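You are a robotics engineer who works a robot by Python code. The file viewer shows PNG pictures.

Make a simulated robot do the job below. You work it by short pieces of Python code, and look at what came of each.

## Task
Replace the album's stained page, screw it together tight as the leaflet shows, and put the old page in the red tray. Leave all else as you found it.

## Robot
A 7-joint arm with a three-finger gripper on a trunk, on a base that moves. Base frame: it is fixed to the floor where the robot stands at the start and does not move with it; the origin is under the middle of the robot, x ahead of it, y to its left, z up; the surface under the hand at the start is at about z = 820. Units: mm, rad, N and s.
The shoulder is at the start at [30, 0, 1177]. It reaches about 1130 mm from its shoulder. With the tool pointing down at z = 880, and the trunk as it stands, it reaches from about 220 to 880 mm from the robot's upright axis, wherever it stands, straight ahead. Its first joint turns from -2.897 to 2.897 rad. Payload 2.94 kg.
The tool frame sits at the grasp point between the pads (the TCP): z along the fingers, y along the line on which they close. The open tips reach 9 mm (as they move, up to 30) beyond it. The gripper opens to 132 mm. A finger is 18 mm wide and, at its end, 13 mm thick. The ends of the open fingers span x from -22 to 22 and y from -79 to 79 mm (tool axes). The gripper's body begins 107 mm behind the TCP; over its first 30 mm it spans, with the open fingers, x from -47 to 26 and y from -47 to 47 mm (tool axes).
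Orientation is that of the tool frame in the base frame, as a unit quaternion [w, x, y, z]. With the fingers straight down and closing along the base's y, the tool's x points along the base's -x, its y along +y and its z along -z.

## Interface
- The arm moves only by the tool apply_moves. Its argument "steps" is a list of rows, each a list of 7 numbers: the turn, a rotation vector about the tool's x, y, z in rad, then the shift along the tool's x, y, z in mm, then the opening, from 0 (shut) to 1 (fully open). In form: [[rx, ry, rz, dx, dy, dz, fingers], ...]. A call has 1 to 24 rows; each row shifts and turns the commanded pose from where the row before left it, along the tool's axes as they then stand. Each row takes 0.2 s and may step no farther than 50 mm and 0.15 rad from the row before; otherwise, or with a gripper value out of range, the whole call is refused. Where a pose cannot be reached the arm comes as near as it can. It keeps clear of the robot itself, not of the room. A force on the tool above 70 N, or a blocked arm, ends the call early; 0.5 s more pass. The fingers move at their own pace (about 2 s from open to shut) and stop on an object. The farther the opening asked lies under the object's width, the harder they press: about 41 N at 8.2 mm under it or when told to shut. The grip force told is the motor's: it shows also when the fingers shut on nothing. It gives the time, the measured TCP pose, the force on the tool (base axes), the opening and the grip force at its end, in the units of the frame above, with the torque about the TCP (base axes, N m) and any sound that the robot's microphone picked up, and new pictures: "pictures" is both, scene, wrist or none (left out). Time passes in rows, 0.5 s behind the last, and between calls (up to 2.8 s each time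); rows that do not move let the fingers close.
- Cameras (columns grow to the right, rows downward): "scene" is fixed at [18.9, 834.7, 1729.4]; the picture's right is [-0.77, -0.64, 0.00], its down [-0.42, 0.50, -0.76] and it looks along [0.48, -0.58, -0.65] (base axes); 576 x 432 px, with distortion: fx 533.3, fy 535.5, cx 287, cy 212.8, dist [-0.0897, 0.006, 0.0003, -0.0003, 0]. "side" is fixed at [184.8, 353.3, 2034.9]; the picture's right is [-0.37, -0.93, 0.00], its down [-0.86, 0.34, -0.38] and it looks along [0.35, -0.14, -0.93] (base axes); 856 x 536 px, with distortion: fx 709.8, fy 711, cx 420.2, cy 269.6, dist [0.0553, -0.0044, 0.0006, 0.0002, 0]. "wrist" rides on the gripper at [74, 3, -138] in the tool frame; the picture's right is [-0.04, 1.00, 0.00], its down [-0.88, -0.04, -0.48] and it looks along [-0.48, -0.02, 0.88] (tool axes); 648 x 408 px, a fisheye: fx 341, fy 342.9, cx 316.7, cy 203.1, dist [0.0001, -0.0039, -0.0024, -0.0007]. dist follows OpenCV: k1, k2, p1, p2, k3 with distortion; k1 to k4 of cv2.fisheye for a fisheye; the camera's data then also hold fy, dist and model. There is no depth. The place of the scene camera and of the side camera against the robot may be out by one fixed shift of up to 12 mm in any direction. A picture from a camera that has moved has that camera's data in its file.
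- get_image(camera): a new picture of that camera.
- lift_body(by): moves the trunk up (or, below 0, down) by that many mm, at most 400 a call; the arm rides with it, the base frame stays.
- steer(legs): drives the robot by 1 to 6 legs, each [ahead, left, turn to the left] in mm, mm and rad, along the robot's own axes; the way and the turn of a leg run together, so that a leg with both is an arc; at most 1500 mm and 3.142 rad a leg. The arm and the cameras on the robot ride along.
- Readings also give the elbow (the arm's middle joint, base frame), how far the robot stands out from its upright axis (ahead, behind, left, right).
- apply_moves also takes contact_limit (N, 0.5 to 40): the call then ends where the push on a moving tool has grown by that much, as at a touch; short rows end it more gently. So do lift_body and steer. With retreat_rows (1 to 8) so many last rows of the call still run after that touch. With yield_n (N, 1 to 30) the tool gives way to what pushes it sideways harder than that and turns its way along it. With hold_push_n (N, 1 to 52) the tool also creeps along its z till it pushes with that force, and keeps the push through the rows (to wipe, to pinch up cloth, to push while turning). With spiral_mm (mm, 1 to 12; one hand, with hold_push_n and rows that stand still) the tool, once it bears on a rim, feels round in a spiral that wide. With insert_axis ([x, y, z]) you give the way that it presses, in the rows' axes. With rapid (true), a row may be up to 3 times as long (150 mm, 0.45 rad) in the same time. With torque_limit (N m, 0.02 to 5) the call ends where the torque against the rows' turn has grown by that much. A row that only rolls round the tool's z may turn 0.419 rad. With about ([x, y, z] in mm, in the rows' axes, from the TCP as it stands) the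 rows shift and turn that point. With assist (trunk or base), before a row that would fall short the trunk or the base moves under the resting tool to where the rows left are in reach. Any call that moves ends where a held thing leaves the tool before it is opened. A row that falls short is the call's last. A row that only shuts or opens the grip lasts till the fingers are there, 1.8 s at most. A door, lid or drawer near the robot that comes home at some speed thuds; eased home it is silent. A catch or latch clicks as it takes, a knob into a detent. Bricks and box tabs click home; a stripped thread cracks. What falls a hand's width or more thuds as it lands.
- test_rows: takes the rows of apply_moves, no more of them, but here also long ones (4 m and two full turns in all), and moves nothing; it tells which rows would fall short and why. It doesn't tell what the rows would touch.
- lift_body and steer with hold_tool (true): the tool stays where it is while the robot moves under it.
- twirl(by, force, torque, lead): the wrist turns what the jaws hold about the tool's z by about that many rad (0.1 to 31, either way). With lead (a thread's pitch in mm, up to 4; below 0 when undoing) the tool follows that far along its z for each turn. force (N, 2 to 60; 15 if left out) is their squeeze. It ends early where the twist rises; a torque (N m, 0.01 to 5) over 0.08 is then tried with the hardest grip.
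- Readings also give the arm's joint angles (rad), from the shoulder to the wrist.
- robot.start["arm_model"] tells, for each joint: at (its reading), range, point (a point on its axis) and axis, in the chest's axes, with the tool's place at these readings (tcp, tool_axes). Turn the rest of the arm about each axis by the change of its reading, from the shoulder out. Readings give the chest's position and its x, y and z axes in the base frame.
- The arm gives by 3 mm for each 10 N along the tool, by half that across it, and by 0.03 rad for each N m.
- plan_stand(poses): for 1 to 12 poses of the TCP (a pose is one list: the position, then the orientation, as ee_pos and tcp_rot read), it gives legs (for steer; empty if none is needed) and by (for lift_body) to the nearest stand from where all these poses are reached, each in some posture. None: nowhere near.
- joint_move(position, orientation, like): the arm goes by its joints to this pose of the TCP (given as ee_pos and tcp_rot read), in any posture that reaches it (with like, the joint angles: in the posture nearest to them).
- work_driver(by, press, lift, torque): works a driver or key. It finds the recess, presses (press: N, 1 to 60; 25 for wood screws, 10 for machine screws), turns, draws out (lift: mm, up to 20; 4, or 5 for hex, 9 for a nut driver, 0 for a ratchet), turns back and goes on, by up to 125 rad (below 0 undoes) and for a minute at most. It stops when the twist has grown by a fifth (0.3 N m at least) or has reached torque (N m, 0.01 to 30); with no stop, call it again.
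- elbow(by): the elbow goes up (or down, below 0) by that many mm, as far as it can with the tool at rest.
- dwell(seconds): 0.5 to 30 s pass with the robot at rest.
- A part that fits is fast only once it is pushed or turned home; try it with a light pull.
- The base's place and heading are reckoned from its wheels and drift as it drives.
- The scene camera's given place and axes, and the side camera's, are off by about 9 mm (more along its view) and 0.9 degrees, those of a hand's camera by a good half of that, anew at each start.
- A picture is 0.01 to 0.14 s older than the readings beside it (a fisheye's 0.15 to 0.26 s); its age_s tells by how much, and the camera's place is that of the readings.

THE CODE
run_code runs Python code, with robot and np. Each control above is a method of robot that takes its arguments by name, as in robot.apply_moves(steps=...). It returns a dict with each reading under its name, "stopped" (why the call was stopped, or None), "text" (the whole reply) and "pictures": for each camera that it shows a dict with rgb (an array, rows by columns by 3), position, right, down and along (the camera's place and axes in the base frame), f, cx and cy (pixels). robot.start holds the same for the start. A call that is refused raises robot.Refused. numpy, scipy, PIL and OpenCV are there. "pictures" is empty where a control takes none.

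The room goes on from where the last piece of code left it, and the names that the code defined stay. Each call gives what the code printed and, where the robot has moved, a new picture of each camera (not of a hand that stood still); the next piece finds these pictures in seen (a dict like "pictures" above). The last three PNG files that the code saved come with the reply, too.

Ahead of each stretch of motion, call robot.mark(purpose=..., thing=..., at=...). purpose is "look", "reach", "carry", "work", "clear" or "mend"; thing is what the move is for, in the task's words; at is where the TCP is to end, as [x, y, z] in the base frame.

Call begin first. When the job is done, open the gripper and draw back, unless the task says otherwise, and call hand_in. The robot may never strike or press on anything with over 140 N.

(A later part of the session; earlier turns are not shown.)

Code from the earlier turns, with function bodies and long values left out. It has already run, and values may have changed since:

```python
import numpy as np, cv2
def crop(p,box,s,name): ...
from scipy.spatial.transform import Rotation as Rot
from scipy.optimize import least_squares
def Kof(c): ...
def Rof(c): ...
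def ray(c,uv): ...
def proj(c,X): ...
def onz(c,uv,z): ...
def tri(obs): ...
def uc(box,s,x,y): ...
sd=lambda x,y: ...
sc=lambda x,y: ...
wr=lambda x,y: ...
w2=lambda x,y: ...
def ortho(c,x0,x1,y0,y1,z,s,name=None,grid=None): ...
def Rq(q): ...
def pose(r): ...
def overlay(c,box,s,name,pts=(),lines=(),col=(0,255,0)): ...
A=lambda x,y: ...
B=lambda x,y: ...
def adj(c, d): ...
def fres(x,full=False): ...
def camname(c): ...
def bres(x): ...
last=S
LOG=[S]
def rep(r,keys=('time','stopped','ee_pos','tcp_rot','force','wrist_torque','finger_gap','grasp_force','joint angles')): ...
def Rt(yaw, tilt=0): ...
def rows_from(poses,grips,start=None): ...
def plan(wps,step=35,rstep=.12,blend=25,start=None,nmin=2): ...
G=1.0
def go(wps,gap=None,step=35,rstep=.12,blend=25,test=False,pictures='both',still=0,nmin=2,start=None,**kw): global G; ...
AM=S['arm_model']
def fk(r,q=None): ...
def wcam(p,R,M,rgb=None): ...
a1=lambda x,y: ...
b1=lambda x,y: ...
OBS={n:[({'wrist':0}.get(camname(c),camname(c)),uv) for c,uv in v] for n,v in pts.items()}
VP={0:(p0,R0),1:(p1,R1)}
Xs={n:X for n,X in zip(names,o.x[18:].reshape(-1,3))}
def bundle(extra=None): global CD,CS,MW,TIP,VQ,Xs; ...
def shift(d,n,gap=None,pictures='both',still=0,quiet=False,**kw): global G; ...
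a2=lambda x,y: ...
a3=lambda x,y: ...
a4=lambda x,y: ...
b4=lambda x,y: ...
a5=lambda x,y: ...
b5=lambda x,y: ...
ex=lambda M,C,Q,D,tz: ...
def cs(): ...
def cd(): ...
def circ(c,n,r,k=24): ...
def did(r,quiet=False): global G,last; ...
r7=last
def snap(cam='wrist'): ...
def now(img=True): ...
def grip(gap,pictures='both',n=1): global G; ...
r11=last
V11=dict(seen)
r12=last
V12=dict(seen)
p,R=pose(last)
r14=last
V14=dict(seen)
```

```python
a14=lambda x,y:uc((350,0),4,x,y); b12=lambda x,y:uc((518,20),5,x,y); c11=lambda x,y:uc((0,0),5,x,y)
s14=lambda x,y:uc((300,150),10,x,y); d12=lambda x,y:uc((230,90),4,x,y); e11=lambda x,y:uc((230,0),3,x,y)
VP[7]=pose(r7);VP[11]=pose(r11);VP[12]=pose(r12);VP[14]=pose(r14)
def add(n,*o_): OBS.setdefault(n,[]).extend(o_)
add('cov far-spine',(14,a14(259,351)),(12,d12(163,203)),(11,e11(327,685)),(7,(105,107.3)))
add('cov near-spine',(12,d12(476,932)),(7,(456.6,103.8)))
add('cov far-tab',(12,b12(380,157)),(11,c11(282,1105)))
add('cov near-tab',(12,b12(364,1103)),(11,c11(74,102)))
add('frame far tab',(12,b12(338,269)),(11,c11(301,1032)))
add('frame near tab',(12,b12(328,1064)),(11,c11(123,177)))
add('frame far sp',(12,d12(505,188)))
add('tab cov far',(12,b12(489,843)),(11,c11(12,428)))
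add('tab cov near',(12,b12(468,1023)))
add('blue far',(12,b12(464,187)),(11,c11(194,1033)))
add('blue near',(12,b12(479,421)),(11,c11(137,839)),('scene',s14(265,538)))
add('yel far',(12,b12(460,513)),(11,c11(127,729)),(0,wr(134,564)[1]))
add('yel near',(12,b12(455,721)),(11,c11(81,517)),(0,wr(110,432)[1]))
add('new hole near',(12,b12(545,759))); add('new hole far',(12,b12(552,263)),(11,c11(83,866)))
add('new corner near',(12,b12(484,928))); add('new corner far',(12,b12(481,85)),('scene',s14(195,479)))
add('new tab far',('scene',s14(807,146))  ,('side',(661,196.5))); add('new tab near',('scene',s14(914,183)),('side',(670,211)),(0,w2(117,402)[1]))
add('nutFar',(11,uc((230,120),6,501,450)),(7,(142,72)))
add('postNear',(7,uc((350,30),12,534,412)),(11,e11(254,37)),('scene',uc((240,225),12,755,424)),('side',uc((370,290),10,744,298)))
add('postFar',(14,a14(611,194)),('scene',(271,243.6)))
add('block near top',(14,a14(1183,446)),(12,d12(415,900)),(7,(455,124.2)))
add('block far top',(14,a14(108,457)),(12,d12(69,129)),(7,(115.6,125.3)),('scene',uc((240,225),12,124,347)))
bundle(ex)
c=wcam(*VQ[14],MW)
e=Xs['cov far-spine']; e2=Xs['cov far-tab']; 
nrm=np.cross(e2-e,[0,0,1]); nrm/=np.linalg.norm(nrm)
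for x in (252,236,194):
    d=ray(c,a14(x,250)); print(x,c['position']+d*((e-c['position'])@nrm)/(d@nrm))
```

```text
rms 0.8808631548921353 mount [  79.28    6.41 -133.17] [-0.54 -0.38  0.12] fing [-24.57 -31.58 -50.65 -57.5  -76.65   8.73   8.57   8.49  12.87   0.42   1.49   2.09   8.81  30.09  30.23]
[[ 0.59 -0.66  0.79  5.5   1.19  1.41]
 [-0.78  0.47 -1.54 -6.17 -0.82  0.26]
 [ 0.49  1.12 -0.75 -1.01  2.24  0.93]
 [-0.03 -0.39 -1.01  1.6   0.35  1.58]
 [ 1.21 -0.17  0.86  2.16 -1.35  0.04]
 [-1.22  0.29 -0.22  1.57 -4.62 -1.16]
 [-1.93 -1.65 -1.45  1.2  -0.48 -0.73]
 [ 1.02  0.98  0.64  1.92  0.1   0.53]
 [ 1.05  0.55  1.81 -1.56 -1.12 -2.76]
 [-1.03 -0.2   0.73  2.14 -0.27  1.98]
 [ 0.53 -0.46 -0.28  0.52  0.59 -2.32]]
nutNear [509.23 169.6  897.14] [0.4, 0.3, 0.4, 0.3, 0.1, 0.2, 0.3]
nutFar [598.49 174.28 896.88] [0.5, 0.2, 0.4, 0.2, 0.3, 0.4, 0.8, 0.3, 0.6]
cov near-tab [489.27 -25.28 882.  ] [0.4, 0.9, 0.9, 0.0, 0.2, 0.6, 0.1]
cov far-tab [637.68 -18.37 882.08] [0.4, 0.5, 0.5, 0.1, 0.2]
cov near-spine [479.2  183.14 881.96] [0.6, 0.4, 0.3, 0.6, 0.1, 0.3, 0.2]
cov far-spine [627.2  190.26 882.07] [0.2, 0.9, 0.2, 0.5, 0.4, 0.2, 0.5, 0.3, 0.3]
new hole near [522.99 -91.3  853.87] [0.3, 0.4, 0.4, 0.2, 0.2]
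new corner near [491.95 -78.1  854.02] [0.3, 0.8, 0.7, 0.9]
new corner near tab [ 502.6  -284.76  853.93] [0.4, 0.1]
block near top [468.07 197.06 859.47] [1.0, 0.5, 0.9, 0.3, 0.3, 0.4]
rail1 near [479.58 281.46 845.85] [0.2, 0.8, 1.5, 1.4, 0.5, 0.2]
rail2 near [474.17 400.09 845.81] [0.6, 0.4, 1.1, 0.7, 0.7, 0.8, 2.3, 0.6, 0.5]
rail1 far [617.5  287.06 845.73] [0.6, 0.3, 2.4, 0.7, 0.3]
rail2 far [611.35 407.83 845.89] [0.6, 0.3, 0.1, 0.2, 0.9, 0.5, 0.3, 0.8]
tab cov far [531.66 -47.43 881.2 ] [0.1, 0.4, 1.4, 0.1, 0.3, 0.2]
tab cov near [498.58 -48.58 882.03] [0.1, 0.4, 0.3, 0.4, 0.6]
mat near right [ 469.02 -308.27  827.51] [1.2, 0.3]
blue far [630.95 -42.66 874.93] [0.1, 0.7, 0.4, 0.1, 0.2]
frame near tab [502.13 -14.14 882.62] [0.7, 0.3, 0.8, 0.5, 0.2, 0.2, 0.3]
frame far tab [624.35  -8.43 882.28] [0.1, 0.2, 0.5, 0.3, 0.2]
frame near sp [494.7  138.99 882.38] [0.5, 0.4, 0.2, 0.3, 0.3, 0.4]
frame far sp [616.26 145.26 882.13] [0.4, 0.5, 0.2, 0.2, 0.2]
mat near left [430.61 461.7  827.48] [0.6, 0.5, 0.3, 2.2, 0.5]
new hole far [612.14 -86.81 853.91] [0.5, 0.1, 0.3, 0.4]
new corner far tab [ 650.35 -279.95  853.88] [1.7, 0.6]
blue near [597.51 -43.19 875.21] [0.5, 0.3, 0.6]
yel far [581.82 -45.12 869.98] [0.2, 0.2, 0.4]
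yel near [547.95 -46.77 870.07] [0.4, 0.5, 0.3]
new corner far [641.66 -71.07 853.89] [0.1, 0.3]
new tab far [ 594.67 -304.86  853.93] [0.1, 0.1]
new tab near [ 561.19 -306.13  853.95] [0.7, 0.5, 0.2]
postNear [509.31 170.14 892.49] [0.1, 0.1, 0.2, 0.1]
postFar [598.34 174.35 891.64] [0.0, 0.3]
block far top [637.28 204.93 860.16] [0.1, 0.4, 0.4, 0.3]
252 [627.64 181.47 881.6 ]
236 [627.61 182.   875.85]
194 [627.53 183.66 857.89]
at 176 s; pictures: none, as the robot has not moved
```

```python
YA=2.8; RA=Rot.from_euler('z',YA,degrees=True).as_matrix()
OA=np.array([553.85,172.0,0])
alb=lambda x,y,z:OA+RA@np.array([x,y,z],float)
for n in Xs:
    if not n.startswith(('mat',)): print(n,(Xs[n]-OA)@RA)
def tabpose(T,yaw,tilt=30,x0=-12,zc=31.0,dy=0):
    R=Rt(90+yaw,tilt); return np.array(T,float)-R@np.array([x0,dy,zc]),R
def q_of(R): q=Rot.from_matrix(R).as_quat(); return [float(v) for v in (q[3],*q[:3])]
keys={'cover':tabpose(alb(-49.5,-194,882),YA),'park':tabpose([497,258,854],YA),'blue':tabpose(alb(49.5,-194,876),YA),'parkb':tabpose([596,262,860],YA),'tray':tabpose([790,-205,847],YA),'trayup':tabpose([790,-205,920],YA),'new':tabpose([577,-282,854],YA)}
for k,(p,R) in keys.items(): print(k,p,robot.plan_stand(poses=[[*map(float,p),*q_of(R)]])['text'].replace('\n',' | '))
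ortho(cd(),440,940,-380,80,858,2.2,'a.png',50); ortho(cs(),440,940,-380,80,858,2.2,'b.png',50);
for uv,uv2 in [((244,400),(196,361)),((225,330),(150,325))]: print(onz(CD,uv,890),onz(CS,uv2,890))
```

```text
nutNear [-44.68  -0.22 897.14]
nutFar [ 44.7    0.09 896.88]
cov near-tab [ -74.14 -193.89  882.  ]
cov far-tab [  74.43 -194.24  882.08]
cov near-spine [-74.01  14.77 881.96]
cov far-spine [ 74.15  14.66 882.07]
new hole near [ -43.69 -261.48  853.87]
new corner near [ -74.05 -246.77  854.02]
new corner near tab [ -73.5  -453.71  853.93]
block near top [-84.45  29.22 859.47]
rail1 near [-68.83 112.96 845.85]
rail2 near [-68.44 231.71 845.81]
rail1 far [ 69.2  111.81 845.73]
rail2 far [ 68.95 232.74 845.89]
tab cov far [ -32.88 -218.08  881.2 ]
tab cov near [ -65.98 -217.61  882.03]
blue far [  66.52 -218.17  874.93]
frame near tab [ -60.75 -183.39  882.62]
frame far tab [  61.6  -183.65  882.28]
frame near sp [-60.69 -30.08 882.38]
frame far sp [ 61.03 -29.76 882.13]
new hole far [  45.58 -261.35  853.91]
new corner far tab [  74.31 -456.13  853.88]
blue near [  33.1  -217.06  875.21]
yel far [  17.33 -218.22  869.98]
yel near [ -16.58 -218.22  870.07]
new corner far [  75.83 -247.07  853.89]
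new tab far [  17.48 -478.28  853.93]
new tab near [ -16.02 -477.92  853.95]
postNear [-44.58   0.32 892.49]
postFar [ 44.55   0.17 891.64]
block far top [ 84.94  28.81 860.16]
cover [515.15 -50.05 902.85] legs: [] | by: 0.0
park [498.26 232.14 874.85] legs: [] | by: 0.0
blue [614.03 -45.21 896.85] legs: [] | by: 0.0
parkb [597.26 236.14 880.85] legs: [] | by: 0.0
tray [ 791.26 -230.86  867.85] legs: [[150.0, -75.0, 0.0]] | by: 0.0
trayup [ 791.26 -230.86  940.85] legs: [[150.0, -75.0, 0.0]] | by: 0.0
new [ 578.26 -307.86  874.85] legs: [[0.0, -75.0, 0.0]] | by: 0.0
[502.7  520.83 890.  ] [501.65 502.17 890.  ]
[627.23 517.3  890.  ] [633.66 503.01 890.  ]
at 176 s; pictures: scene, wrist, side, a.png, b.png
```

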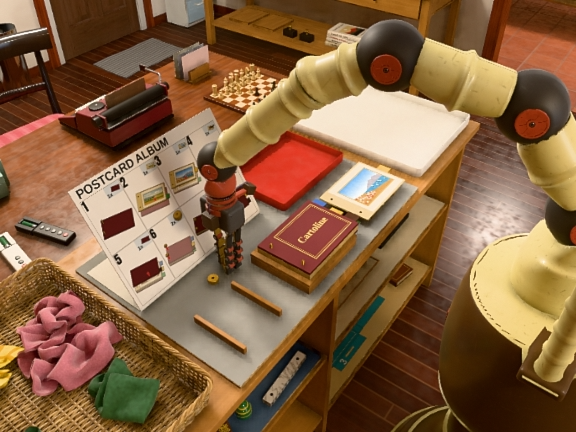

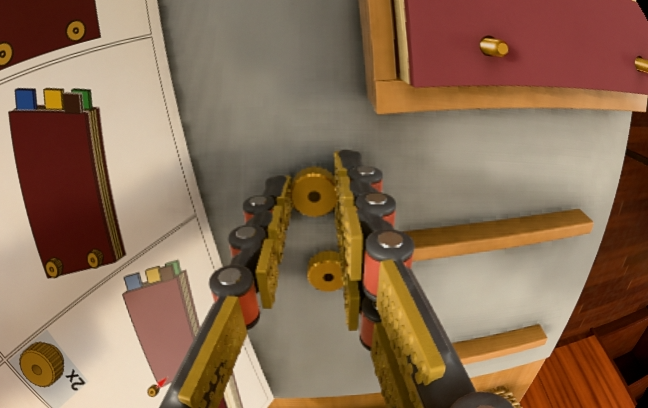

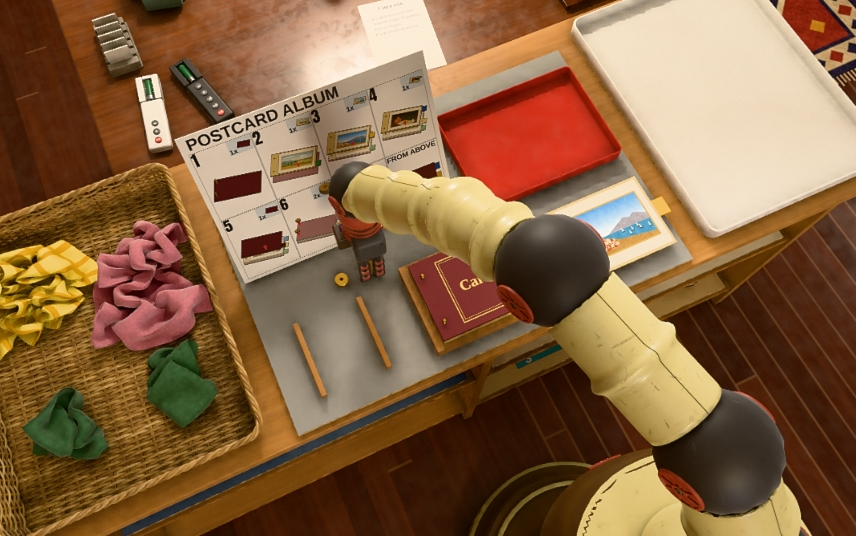

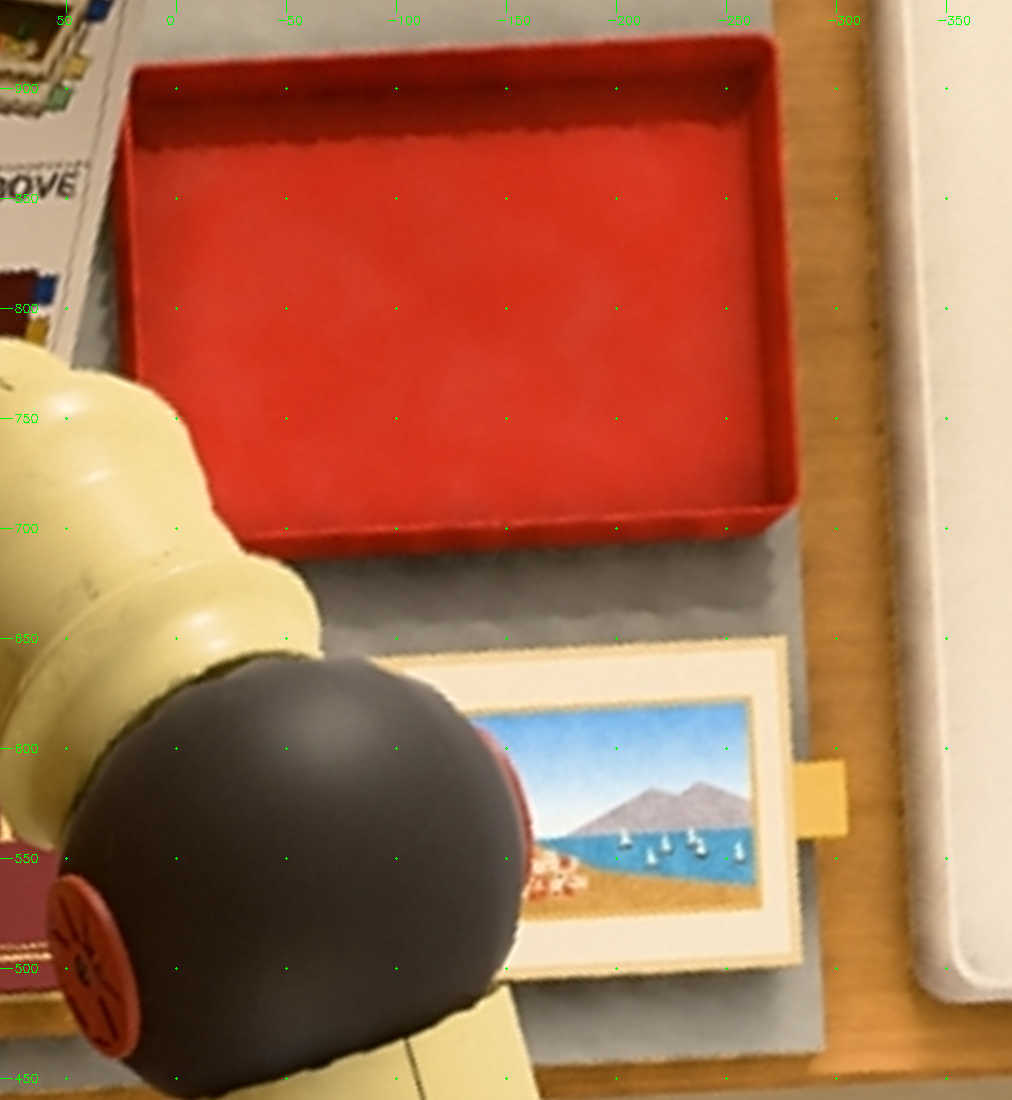

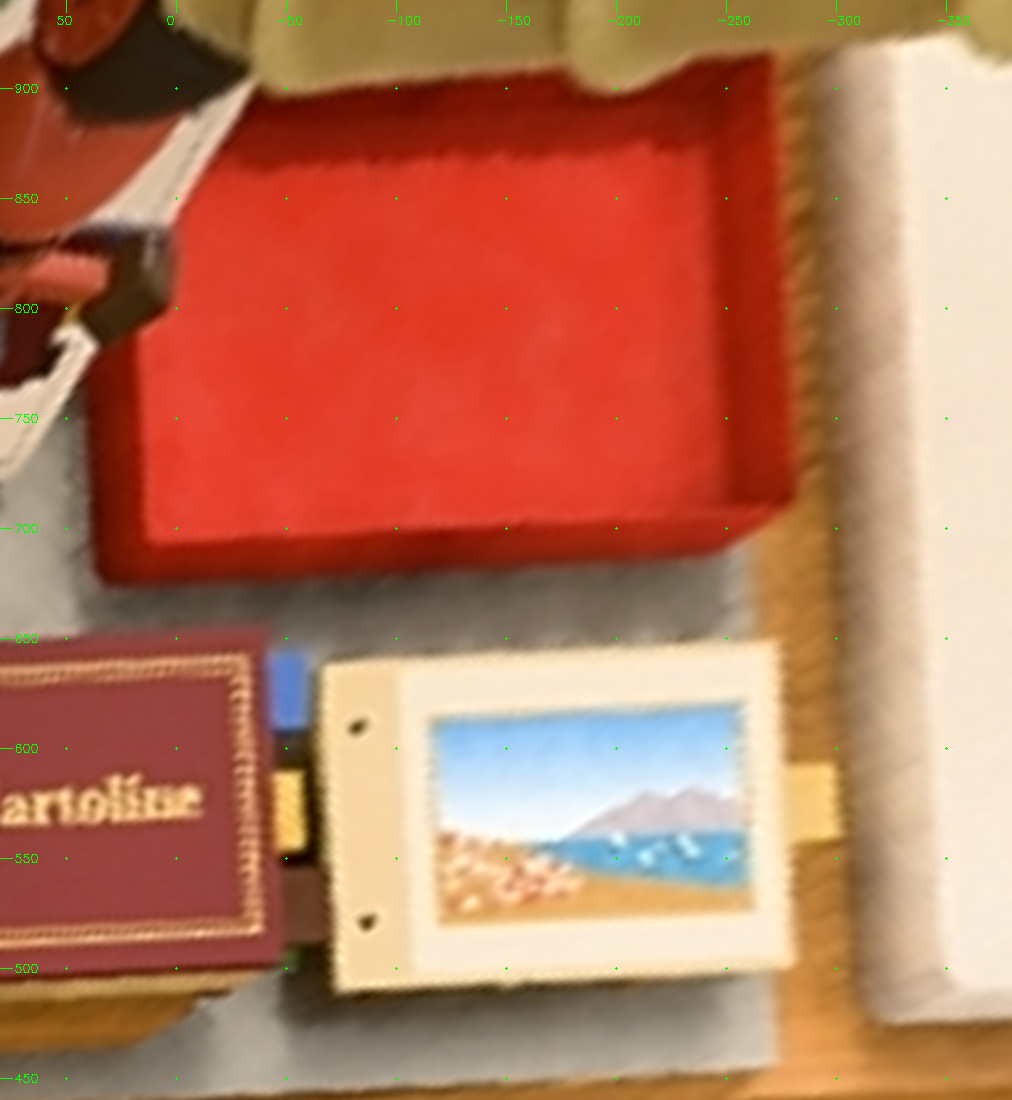

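```python
def test(wps):
    rows=rows_from([(np.array(p,float),R) for p,R in wps],[G]*len(wps))
    print(robot.test_rows(steps=rows)['text'].replace('\n',' | '))
up=lambda pr,h:(pr[0]+[0,0,h],pr[1])
p,R=pose(last)
for t in (30,22):
    y=tabpose(alb(0,-194,870),YA,t); tr=tabpose([797,-215,845],YA,t); nw=tabpose([577,-282,854],YA,30)
    test([(p+[0,0,100],R),up(y,40),y,up(y,45),up(tr,60),tr,up(tr,60),up(nw,40),nw,up(nw,60),up(y,40)])
def ik(p,R,q0,r=None,dz=0):
    r=r or last
    lo,hi=np.array(AM['range']).T
    def f(q):
        a,b=fk(r,q); return np.r_[a+[4,2,-2.5+dz]-p,300*Rot.from_matrix(b@R.T).as_rotvec(),.3*(q-q0)]
    o=least_squares(f,np.clip(q0,lo+1e-3,hi-1e-3),bounds=(lo,hi)); return o.x,round(np.linalg.norm(o.fun[:6]),2)
q0=np.array(last['joint angles'])
for k,(p,R) in {**keys,'tray22':tabpose([797,-215,845],YA,22)}.items(): print(k,*ik(p,R,q0))
```

```text
every row is in reach
every row is in reach
cover [ 0.37  0.24  0.82  1.53  0.63  0.89 -2.48] 0.0
park [-0.2   0.05  1.13  1.43  0.93  0.67 -2.21] 0.0
blue [ 0.3   0.46  0.7   1.3   0.61  0.97 -2.35] 0.0
parkb [-0.17  0.34  0.88  1.29  0.82  0.74 -2.1 ] 0.0
tray [ 0.45  1.36  0.08  0.5   0.46  1.48 -2.18] 0.0
trayup [ 0.45  1.25  0.08  0.53  0.46  1.54 -2.15] 0.0
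new [ 0.68  0.76  0.5   1.07  0.41  1.2  -2.53] 0.0
tray22 [ 0.42  1.28  0.12  0.56  0.35  1.38 -2.14] 0.0
at 176 s; pictures: scene, wrist, side
```

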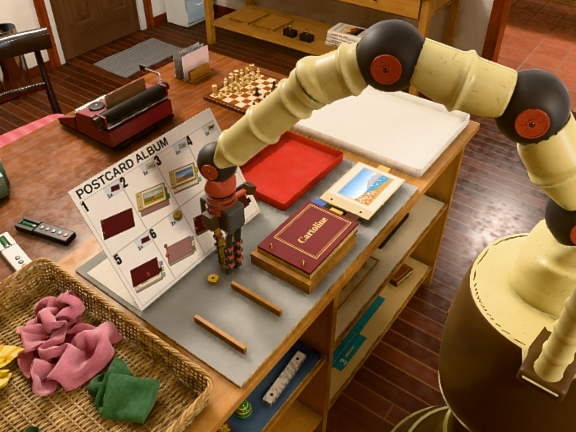

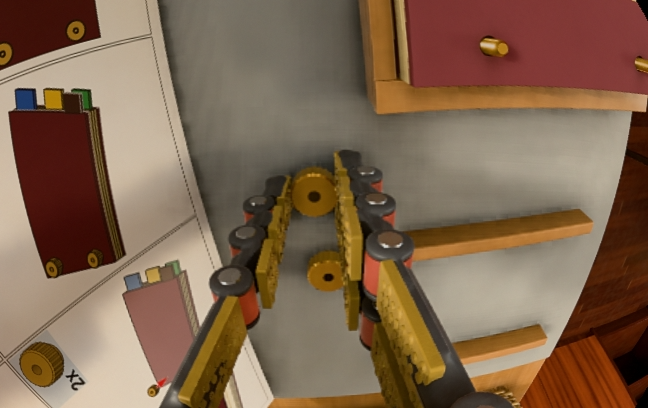

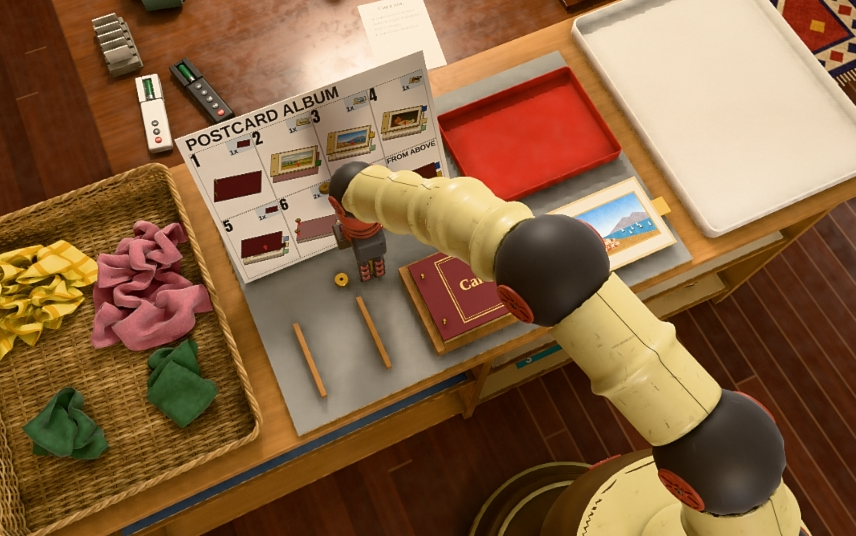

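```python
robot.mark(purpose='clear',thing='far nut of the album',at=[667,250,920])
r=grip(40,pictures='none')
pc,Rc=keys['cover']
robot.mark(purpose='reach',thing="album's front cover",at=list(map(float,pc)))
p,R=pose(last)
r=go([(p+[0,0,85],R),(pc+[0,-8,62],Rc),(pc+[0,-3,18],Rc)],blend=25,step=40,still=1)
r15=last; V15={k:snap(k) for k in ('wrist','scene','side')}
BW,BT,BS,BH=74.2,-194.0,14.8,44.6
def board(tx,z=0):
    L=[[[-BW,BT,z],[BW,BT,z],[BW,BS,z],[-BW,BS,z],[-BW,BT,z]],[[tx-16.7,BT,z],[tx-16.7,BT-24,z],[tx+16.7,BT-24,z],[tx+16.7,BT,z]]]
    return [np.array(l,float) for l in L]+[circ([s*BH,0,z],[0,0,1],3.7,12) for s in (-1,1)]
tf=lambda L,o_,R_:[o_+l@R_.T for l in L]
c=wcam(*pose(last),MW,V15['wrist']['rgb'])
overlay(c,(100,90,420,350),4,'a.png',lines=tf(board(-49.5,882)+board(49.5,876)[1:2]+board(0,870)[1:2],OA,RA))
crop(c,(100,90,420,350),4,'b.png')
```

```text
time: 176.9 | ee_pos: [666.5, 250.3, 865.6] | tcp_rot: [0.001, -0.696, 0.718, 0.001] | force: [-0.9, 0.2, 0.2] | mean force: [0.04, -0.12, 0.14] | wrist_torque: [0.01, -0.02, -0.02] | finger_gap: 39.6 | grasp_force: 0.0 | joint angles: [-0.372, 0.658, 0.506, 1.199, 0.003, 0.773, -1.169] | joints allow a turn about the tool's z of: [4.014, -1.745]
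time: 181.1 | ee_pos: [515.2, -52.6, 921.7] | tcp_rot: [-0.179, 0.698, -0.668, -0.186] | force: [-0.8, -0.3, 0.9] | wrist_torque: [0.01, 0.01, 0.01] | finger_gap: 39.6 | grasp_force: 0.0 | joint angles: [0.365, 0.243, 0.744, 1.585, 0.627, 0.897, -2.459] | joints allow a turn about the tool's z of: [5.411, -0.524]
at 181 s; pictures: scene, wrist, side, a.png, b.png
```

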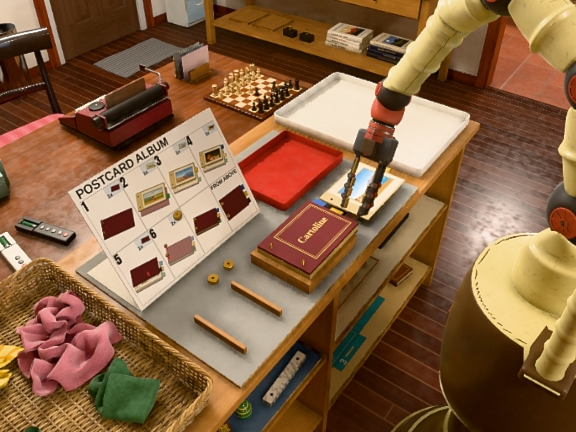

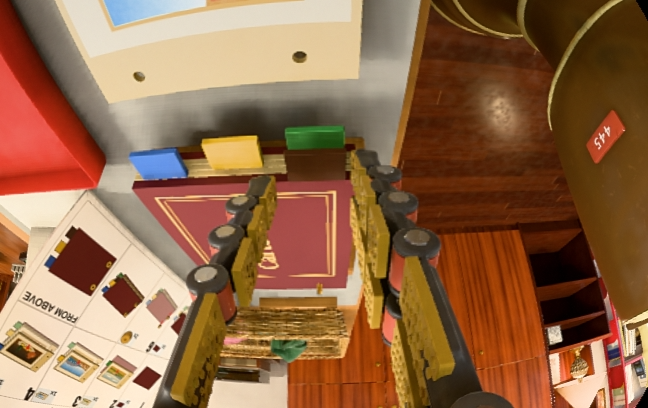

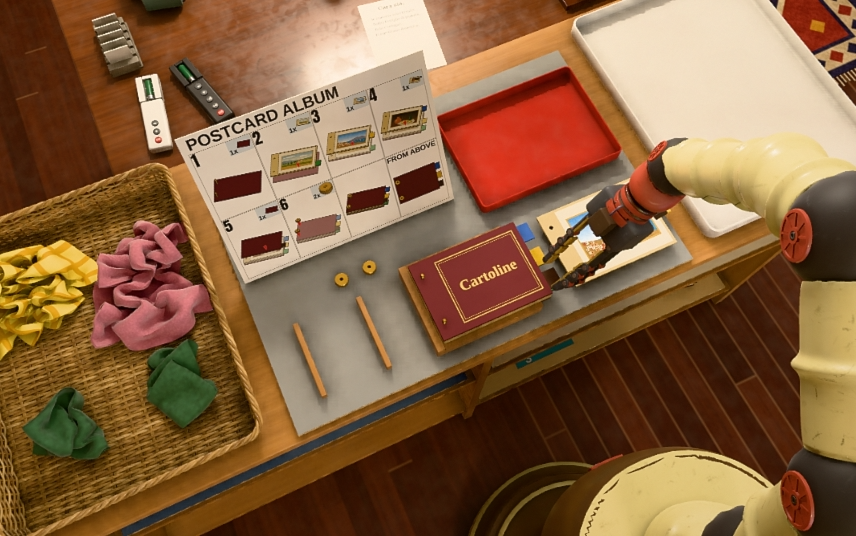

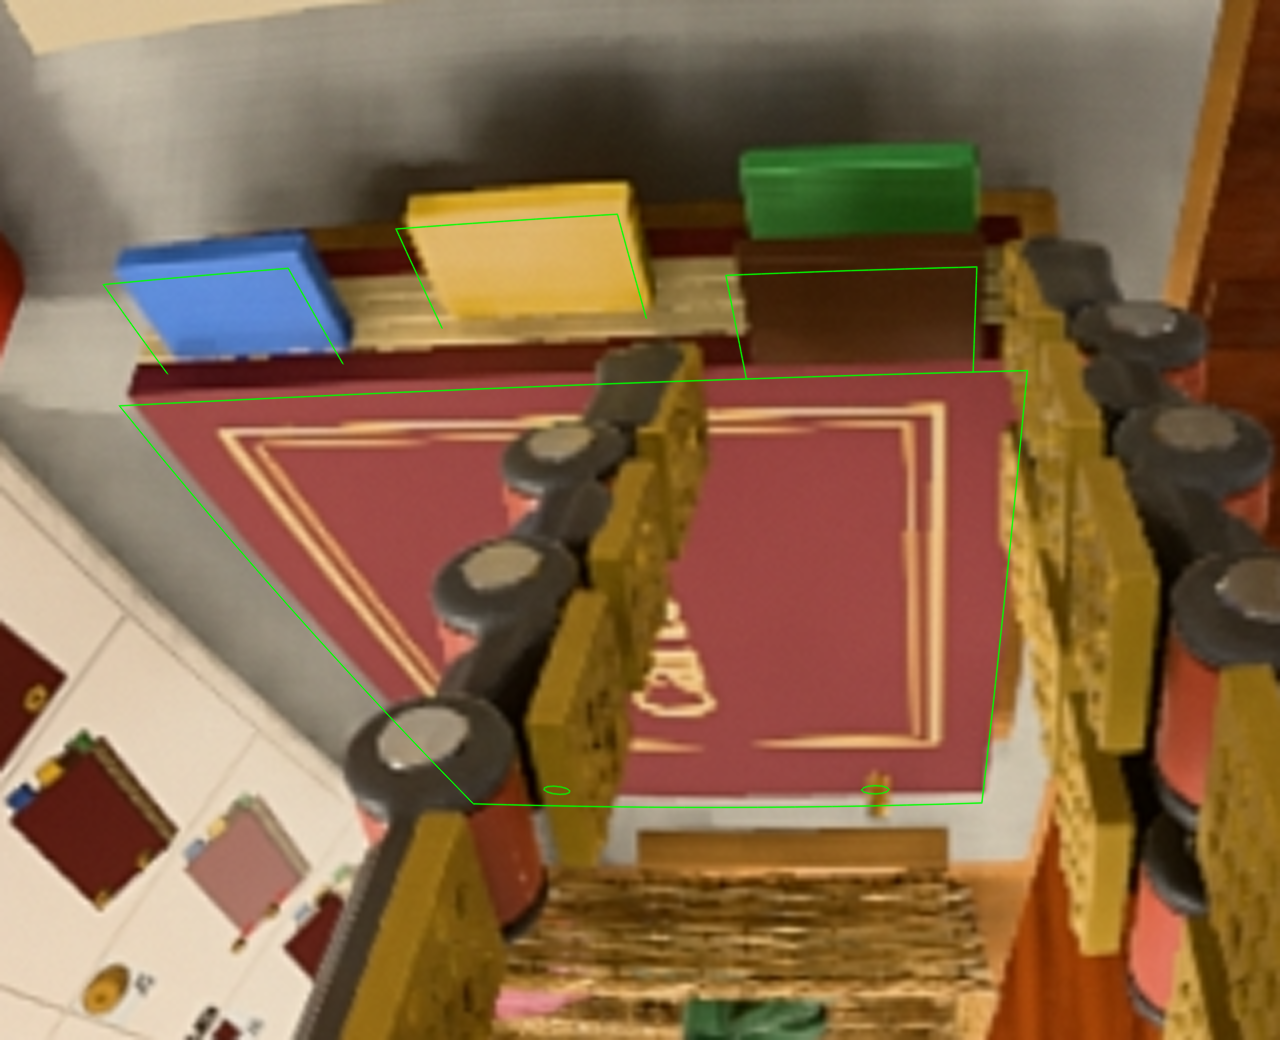

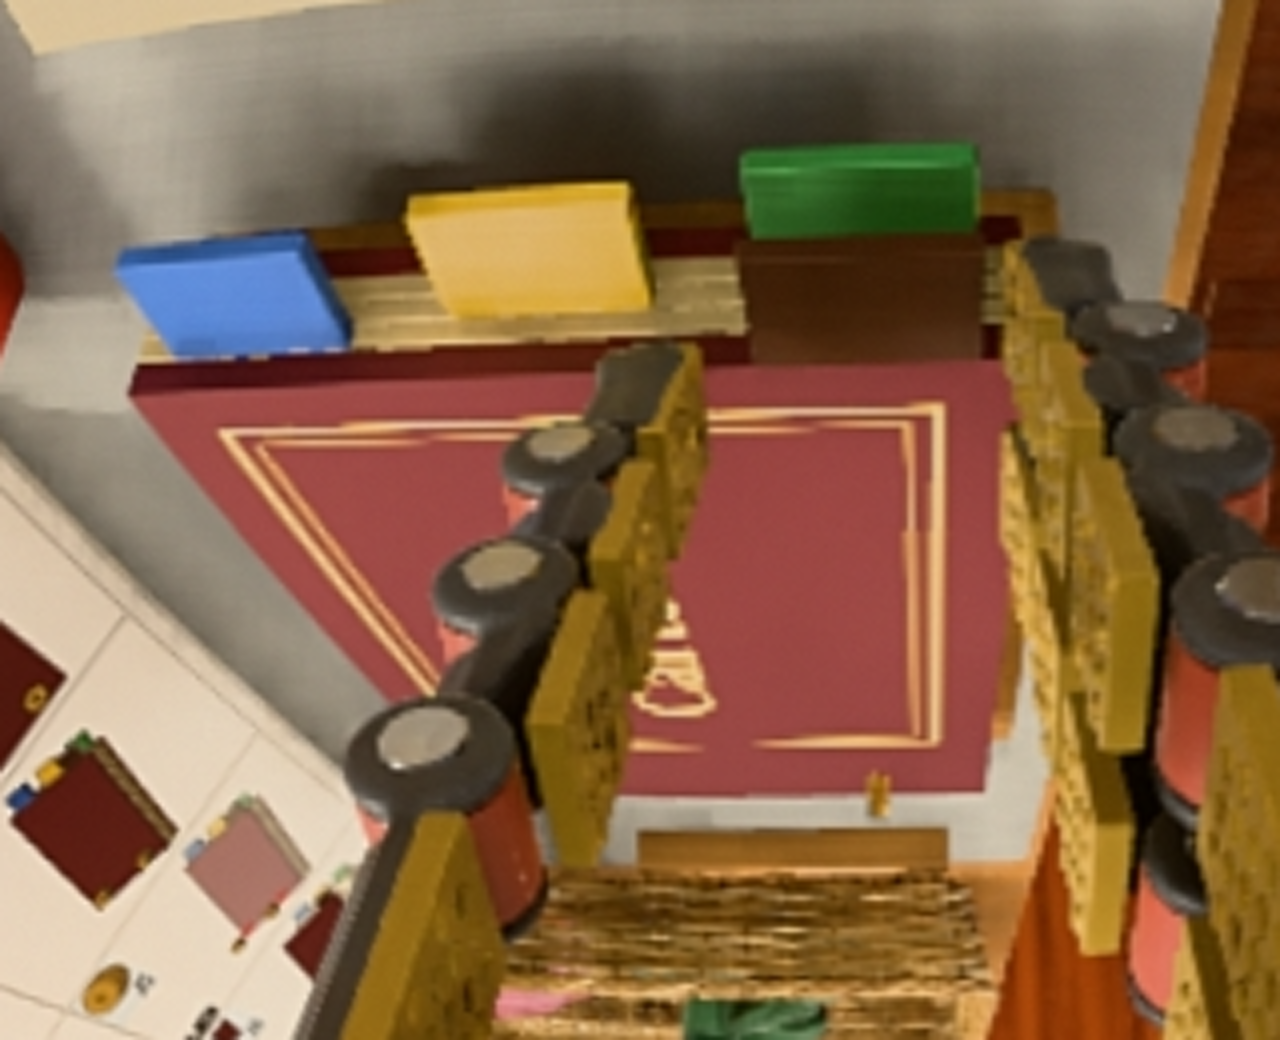

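```python
a15=lambda x,y:uc((100,90),4,x,y)
VP[15]=pose(r15)
add('cov far-tab',(15,a15(128,395))); add('cov near-spine',(15,a15(985,791)))
add('frame far tab',(15,a15(217,429))); add('frame near tab',(15,a15(945,403))); add('frame near sp',(15,a15(941,745)))
add('tab cov far',(15,a15(735,264))); add('tab cov near',(15,a15(986,256)))
add('blue far',(15,a15(116,272))); add('blue near',(15,a15(299,255))); add('yel far',(15,a15(405,216))); add('yel near',(15,a15(627,200)))
add('postNear',(15,a15(879,815)))
add('new hole near',(15,(299.3,56.8))); add('new hole far',(15,(138.8,76.2))); add('new corner near',(15,(359.3,78))); add('new corner far',(15,a15(35,55)))
add('rail2 near',(15,a15(948,864))); add('rail2 far',(15,a15(637,867)))
bundle(ex)
q,Q=VQ[15]; print('tab root in tool',(alb(-49.5,-194,882)-q)@Q, Rot.from_matrix(Rc@Q.T).as_rotvec()*1000)
for r in LOG:
    p,R=pose(r); cc=r['pictures'].get('wrist')
    print(r['time'],p,fk(r)[0]-p,(cc['position']-R@[74,3,-138]-p) if cc else '', r['chest position'])
```

```text
rms 0.8728694821883048 mount [  79.35    6.42 -133.05] [-0.58 -0.38  0.13] fing [-24.55 -31.54 -50.6  -57.43 -76.58   8.73   8.56   8.49  12.88   0.4    1.49   2.1    8.82  30.09  30.24]
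[[ 0.33 -0.58  0.53  5.65  1.39  1.53]
 [-0.96  0.46 -1.62 -6.57 -0.8  -0.24]
 [ 0.31  1.11 -0.84 -1.3   2.27  0.35]
 [-0.21 -0.39 -1.13  1.35  0.31  0.99]
 [ 1.13 -0.13  0.7   2.32 -1.63 -0.38]
 [-1.27  0.34 -0.35  1.88 -4.94 -1.52]
 [-1.94 -1.63 -1.59  1.09 -0.45 -0.95]
 [ 0.95  0.99  0.51  1.99  0.45  0.48]
 [ 0.88  0.57  1.62 -1.48 -0.78 -2.75]
 [-1.13 -0.19  0.43  2.14 -0.19  1.58]
 [ 0.47 -0.49 -0.4   0.53  0.54 -2.5 ]
 [ 1.37 -0.15  1.78  1.88  1.57  1.56]]
nutNear [509.07 169.7  896.82] [0.4, 0.3, 0.4, 0.3, 0.1, 0.2, 0.3]
nutFar [598.41 174.3  896.56] [0.5, 0.2, 0.3, 0.2, 0.3, 0.4, 0.8, 0.3, 0.5]
cov near-tab [489.07 -25.17 881.74] [0.4, 0.9, 0.9, 0.0, 0.2, 0.6, 0.1]
cov far-tab [637.42 -18.26 881.8 ] [0.4, 0.4, 0.5, 0.1, 0.2, 0.2]
cov near-spine [479.01 183.23 881.57] [0.6, 0.3, 0.3, 0.7, 0.1, 0.2, 0.2, 0.5]
cov far-spine [627.1  190.26 881.79] [0.2, 0.9, 0.2, 0.6, 0.4, 0.2, 0.6, 0.3, 0.3]
new hole near [522.74 -91.09 853.76] [0.3, 0.3, 0.4, 0.2, 0.3, 0.0]
new corner near [491.62 -78.   853.9 ] [0.2, 0.8, 0.8, 0.8, 0.1]
new corner near tab [ 502.3  -284.32  853.87] [0.3, 0.1]
block near top [467.93 197.15 859.2 ] [1.0, 0.5, 1.0, 0.3, 0.4, 0.4]
rail1 near [479.48 281.61 845.6 ] [0.2, 0.8, 1.5, 1.4, 0.5, 0.2]
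rail2 near [474.16 400.3  845.6 ] [0.6, 0.4, 1.2, 0.8, 0.6, 0.7, 2.3, 0.6, 0.6, 0.3]
rail1 far [617.47 287.13 845.48] [0.6, 0.3, 2.4, 0.7, 0.3]
rail2 far [611.47 408.   845.64] [0.7, 0.2, 0.0, 0.1, 1.0, 0.6, 0.4, 0.8, 1.0]
tab cov far [531.62 -46.94 881.35] [0.3, 0.5, 1.5, 0.2, 0.4, 0.1, 0.6]
tab cov near [498.29 -48.57 881.64] [0.1, 0.3, 0.3, 0.4, 0.6, 0.1]
mat near right [ 468.78 -307.91  827.34] [1.2, 0.3]
blue far [630.56 -42.19 875.01] [0.3, 0.7, 0.4, 0.4, 0.2, 0.3]
frame near tab [501.89 -14.15 882.23] [0.7, 0.3, 0.9, 0.5, 0.1, 0.3, 0.2, 0.2]
frame far tab [624.08  -8.24 882.07] [0.1, 0.2, 0.5, 0.2, 0.2, 0.2]
frame near sp [494.45 139.03 882.23] [0.5, 0.4, 0.2, 0.4, 0.2, 0.3, 0.6]
frame far sp [616.12 145.26 881.84] [0.4, 0.5, 0.1, 0.2, 0.2]
mat near left [430.57 461.94 827.31] [0.6, 0.5, 0.3, 2.2, 0.5]
new hole far [612.   -86.64 853.82] [0.5, 0.1, 0.2, 0.4, 0.3]
new corner far tab [ 649.93 -279.58  853.82] [1.7, 0.6]
blue near [597.43 -43.4  874.78] [0.5, 0.3, 0.7, 0.3]
yel far [581.5  -45.08 869.59] [0.1, 0.1, 0.6, 0.3]
yel near [547.78 -46.86 869.57] [0.6, 0.5, 0.2, 0.1]
new corner far [641.27 -70.1  853.95] [0.4, 0.4, 0.2]
new tab far [ 594.26 -304.45  853.86] [0.1, 0.1]
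new tab near [ 560.83 -305.7   853.89] [0.7, 0.5, 0.2]
postNear [509.13 170.19 891.72] [0.1, 0.1, 0.3, 0.0, 0.2]
postFar [598.22 174.35 891.37] [0.0, 0.3]
block far top [637.18 204.93 859.88] [0.1, 0.4, 0.3, 0.3]
tab root in tool [-4.05  1.39 50.25] [-0.52 -0.12  3.76]
0.0 [ 498.1    7.5 1008.8] [-4.22 -0.74  2.62] [ 2.   -0.98 -0.99] [4.2, 2.3, 1176.2]
4.3 [509.7 167.9 962. ] [-4.61 -2.56  2.91] [-2.   -1.03 -0.41] [5.0, 1.8, 1175.8]
5.2 [508.9 168.3 924.2] [-3.5  -1.62  2.61] [ 0.24  0.43 -1.29] [5.0, 1.9, 1175.8]
8.5 [508.2 169.8 914. ] [-3.46 -2.95  1.55] [ 0.34 -0.37 -1.39] [5.4, 2.0, 1175.8]
8.9 [508.7 168.2 915.2] [-3.19 -0.89  3.68]  [5.3, 2.0, 1175.8]
20.1 [508.7 170.  915.9] [-2.65 -1.39  4.11]  [5.1, 1.9, 1175.8]
77.0 [510.6 171.3 924.8] [-3.66 -1.14  3.48]  [5.3, 2.0, 1175.8]
80.8 [660.2 305.7 870.7] [-3.46 -1.01  3.71] [ 1.2   0.28 -1.9 ] [6.2, 3.7, 1175.5]
83.8 [660.9 305.3 859.5] [-4.68 -0.92  3.9 ] [-0.2   1.48 -0.59] [6.1, 3.6, 1175.5]
86.2 [533.  240.9 877.4] [-2.46 -0.53  4.04] [-1.09  1.71 -0.59] [5.8, 2.7, 1176.9]
88.4 [510.9 237.8 876.4] [-2.11 -0.73  3.96] [ 0.59  1.82 -1.29] [5.5, 2.6, 1176.9]
89.9 [527.9 236.7 862.3] [-3.13 -1.9   4.05] [ 0.07  0.67 -0.8 ] [5.8, 2.7, 1176.9]
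91.1 [528.3 237.1 862.6] [-3.37 -1.32  3.62] [ 0.17  0.77 -0.7 ] [5.8, 2.7, 1176.9]
93.5 [664.2 305.8 866.2] [-2.53  0.42  4.66] [ 1.22  1.04 -1.7 ] [7.8, 4.6, 1176.5]
95.2 [662.2 304.7 861.9] [-0.91 -0.18  5.28] [2.62 0.34 0.1 ] [7.7, 4.6, 1176.5]
96.0 [662.5 305.  861.8] [-1.48  0.43  4.61]  [7.7, 4.5, 1176.5]
99.5 [598.  173.5 918. ] [-3.67 -1.51  3.46] [ 0.8   1.11 -1.6 ] [6.1, 2.0, 1176.7]
99.9 [598.6 173.9 917.4] [-4.05 -1.84  4.35]  [6.1, 2.0, 1176.7]
158.8 [599.  174.5 923.4] [-4.17 -0.94  3.8 ]  [6.1, 2.0, 1176.7]
170.4 [597.7 173.8 928.5] [-2.97 -0.49  4.03]  [6.5, 2.1, 1176.7]
174.1 [668.5 250.  870.8] [-3.86 -0.75  3.13] [ 0.21  1.26 -1.09] [7.0, 3.5, 1175.9]
176.0 [667.  250.7 865.6] [-1.43 -1.14  5.28] [ 1.91  1.06 -2.09] [6.9, 3.4, 1175.9]
176.9 [666.5 250.3 865.6] [-1.76 -1.02  4.1 ]  [7.0, 3.5, 1175.9]
181.1 [515.2 -52.6 921.7] [-3.11 -1.08  2.99] [ 0.62  0.88 -0.4 ] [5.4, -0.5, 1175.8]
at 181 s; pictures: none, as the robot has not moved
```

```python
OA=np.array([553.7,172.05,0]); ZC=881.8
pc,Rc=tabpose(alb(-49.5,-194,ZC),YA,30,-12,30.2)
r=go([(pc-4*Rc[:,2],Rc)],step=6,start=VQ[15],contact_limit=4,pictures='none')
r=shift(6.4*Rc[:,2],8,contact_limit=2.5)
c=now(); overlay(c,(100,90,420,350),4,'a.png',lines=tf(board(-49.5,ZC)+board(49.5,ZC-6)[1:2]+board(0,ZC-12)[1:2],OA,RA))
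crop(snap('side'),(490,200,620,320),8,'b.png')
```

```text
time: 182.5 | ee_pos: [514.1, -49.3, 905.1] | tcp_rot: [-0.179, 0.698, -0.668, -0.186] | force: [0.1, -0.6, 0.9] | wrist_torque: [0.01, -0.02, 0.04] | finger_gap: 39.6 | grasp_force: 0.1 | joint angles: [0.363, 0.264, 0.763, 1.578, 0.644, 0.871, -2.485] | joints allow a turn about the tool's z of: [5.585, -0.524]
time: 183.7 | ee_pos: [514.6, -50.3, 902.4] | tcp_rot: [-0.178, 0.698, -0.667, -0.188] | force: [0.2, -0.8, 0.6] | wrist_torque: [0.01, 0.08, 0.01] | finger_gap: 39.6 | grasp_force: 0.1 | joint angles: [0.36, 0.267, 0.764, 1.574, 0.646, 0.869, -2.484] | joints allow a turn about the tool's z of: [5.585, -0.524] | stopped in row 4: the force on the tool changed by as much as was asked; the commanded pose now lies on the row's line, as far along as the tool got
at 184 s; pictures: scene, wrist, side, a.png, b.png
```

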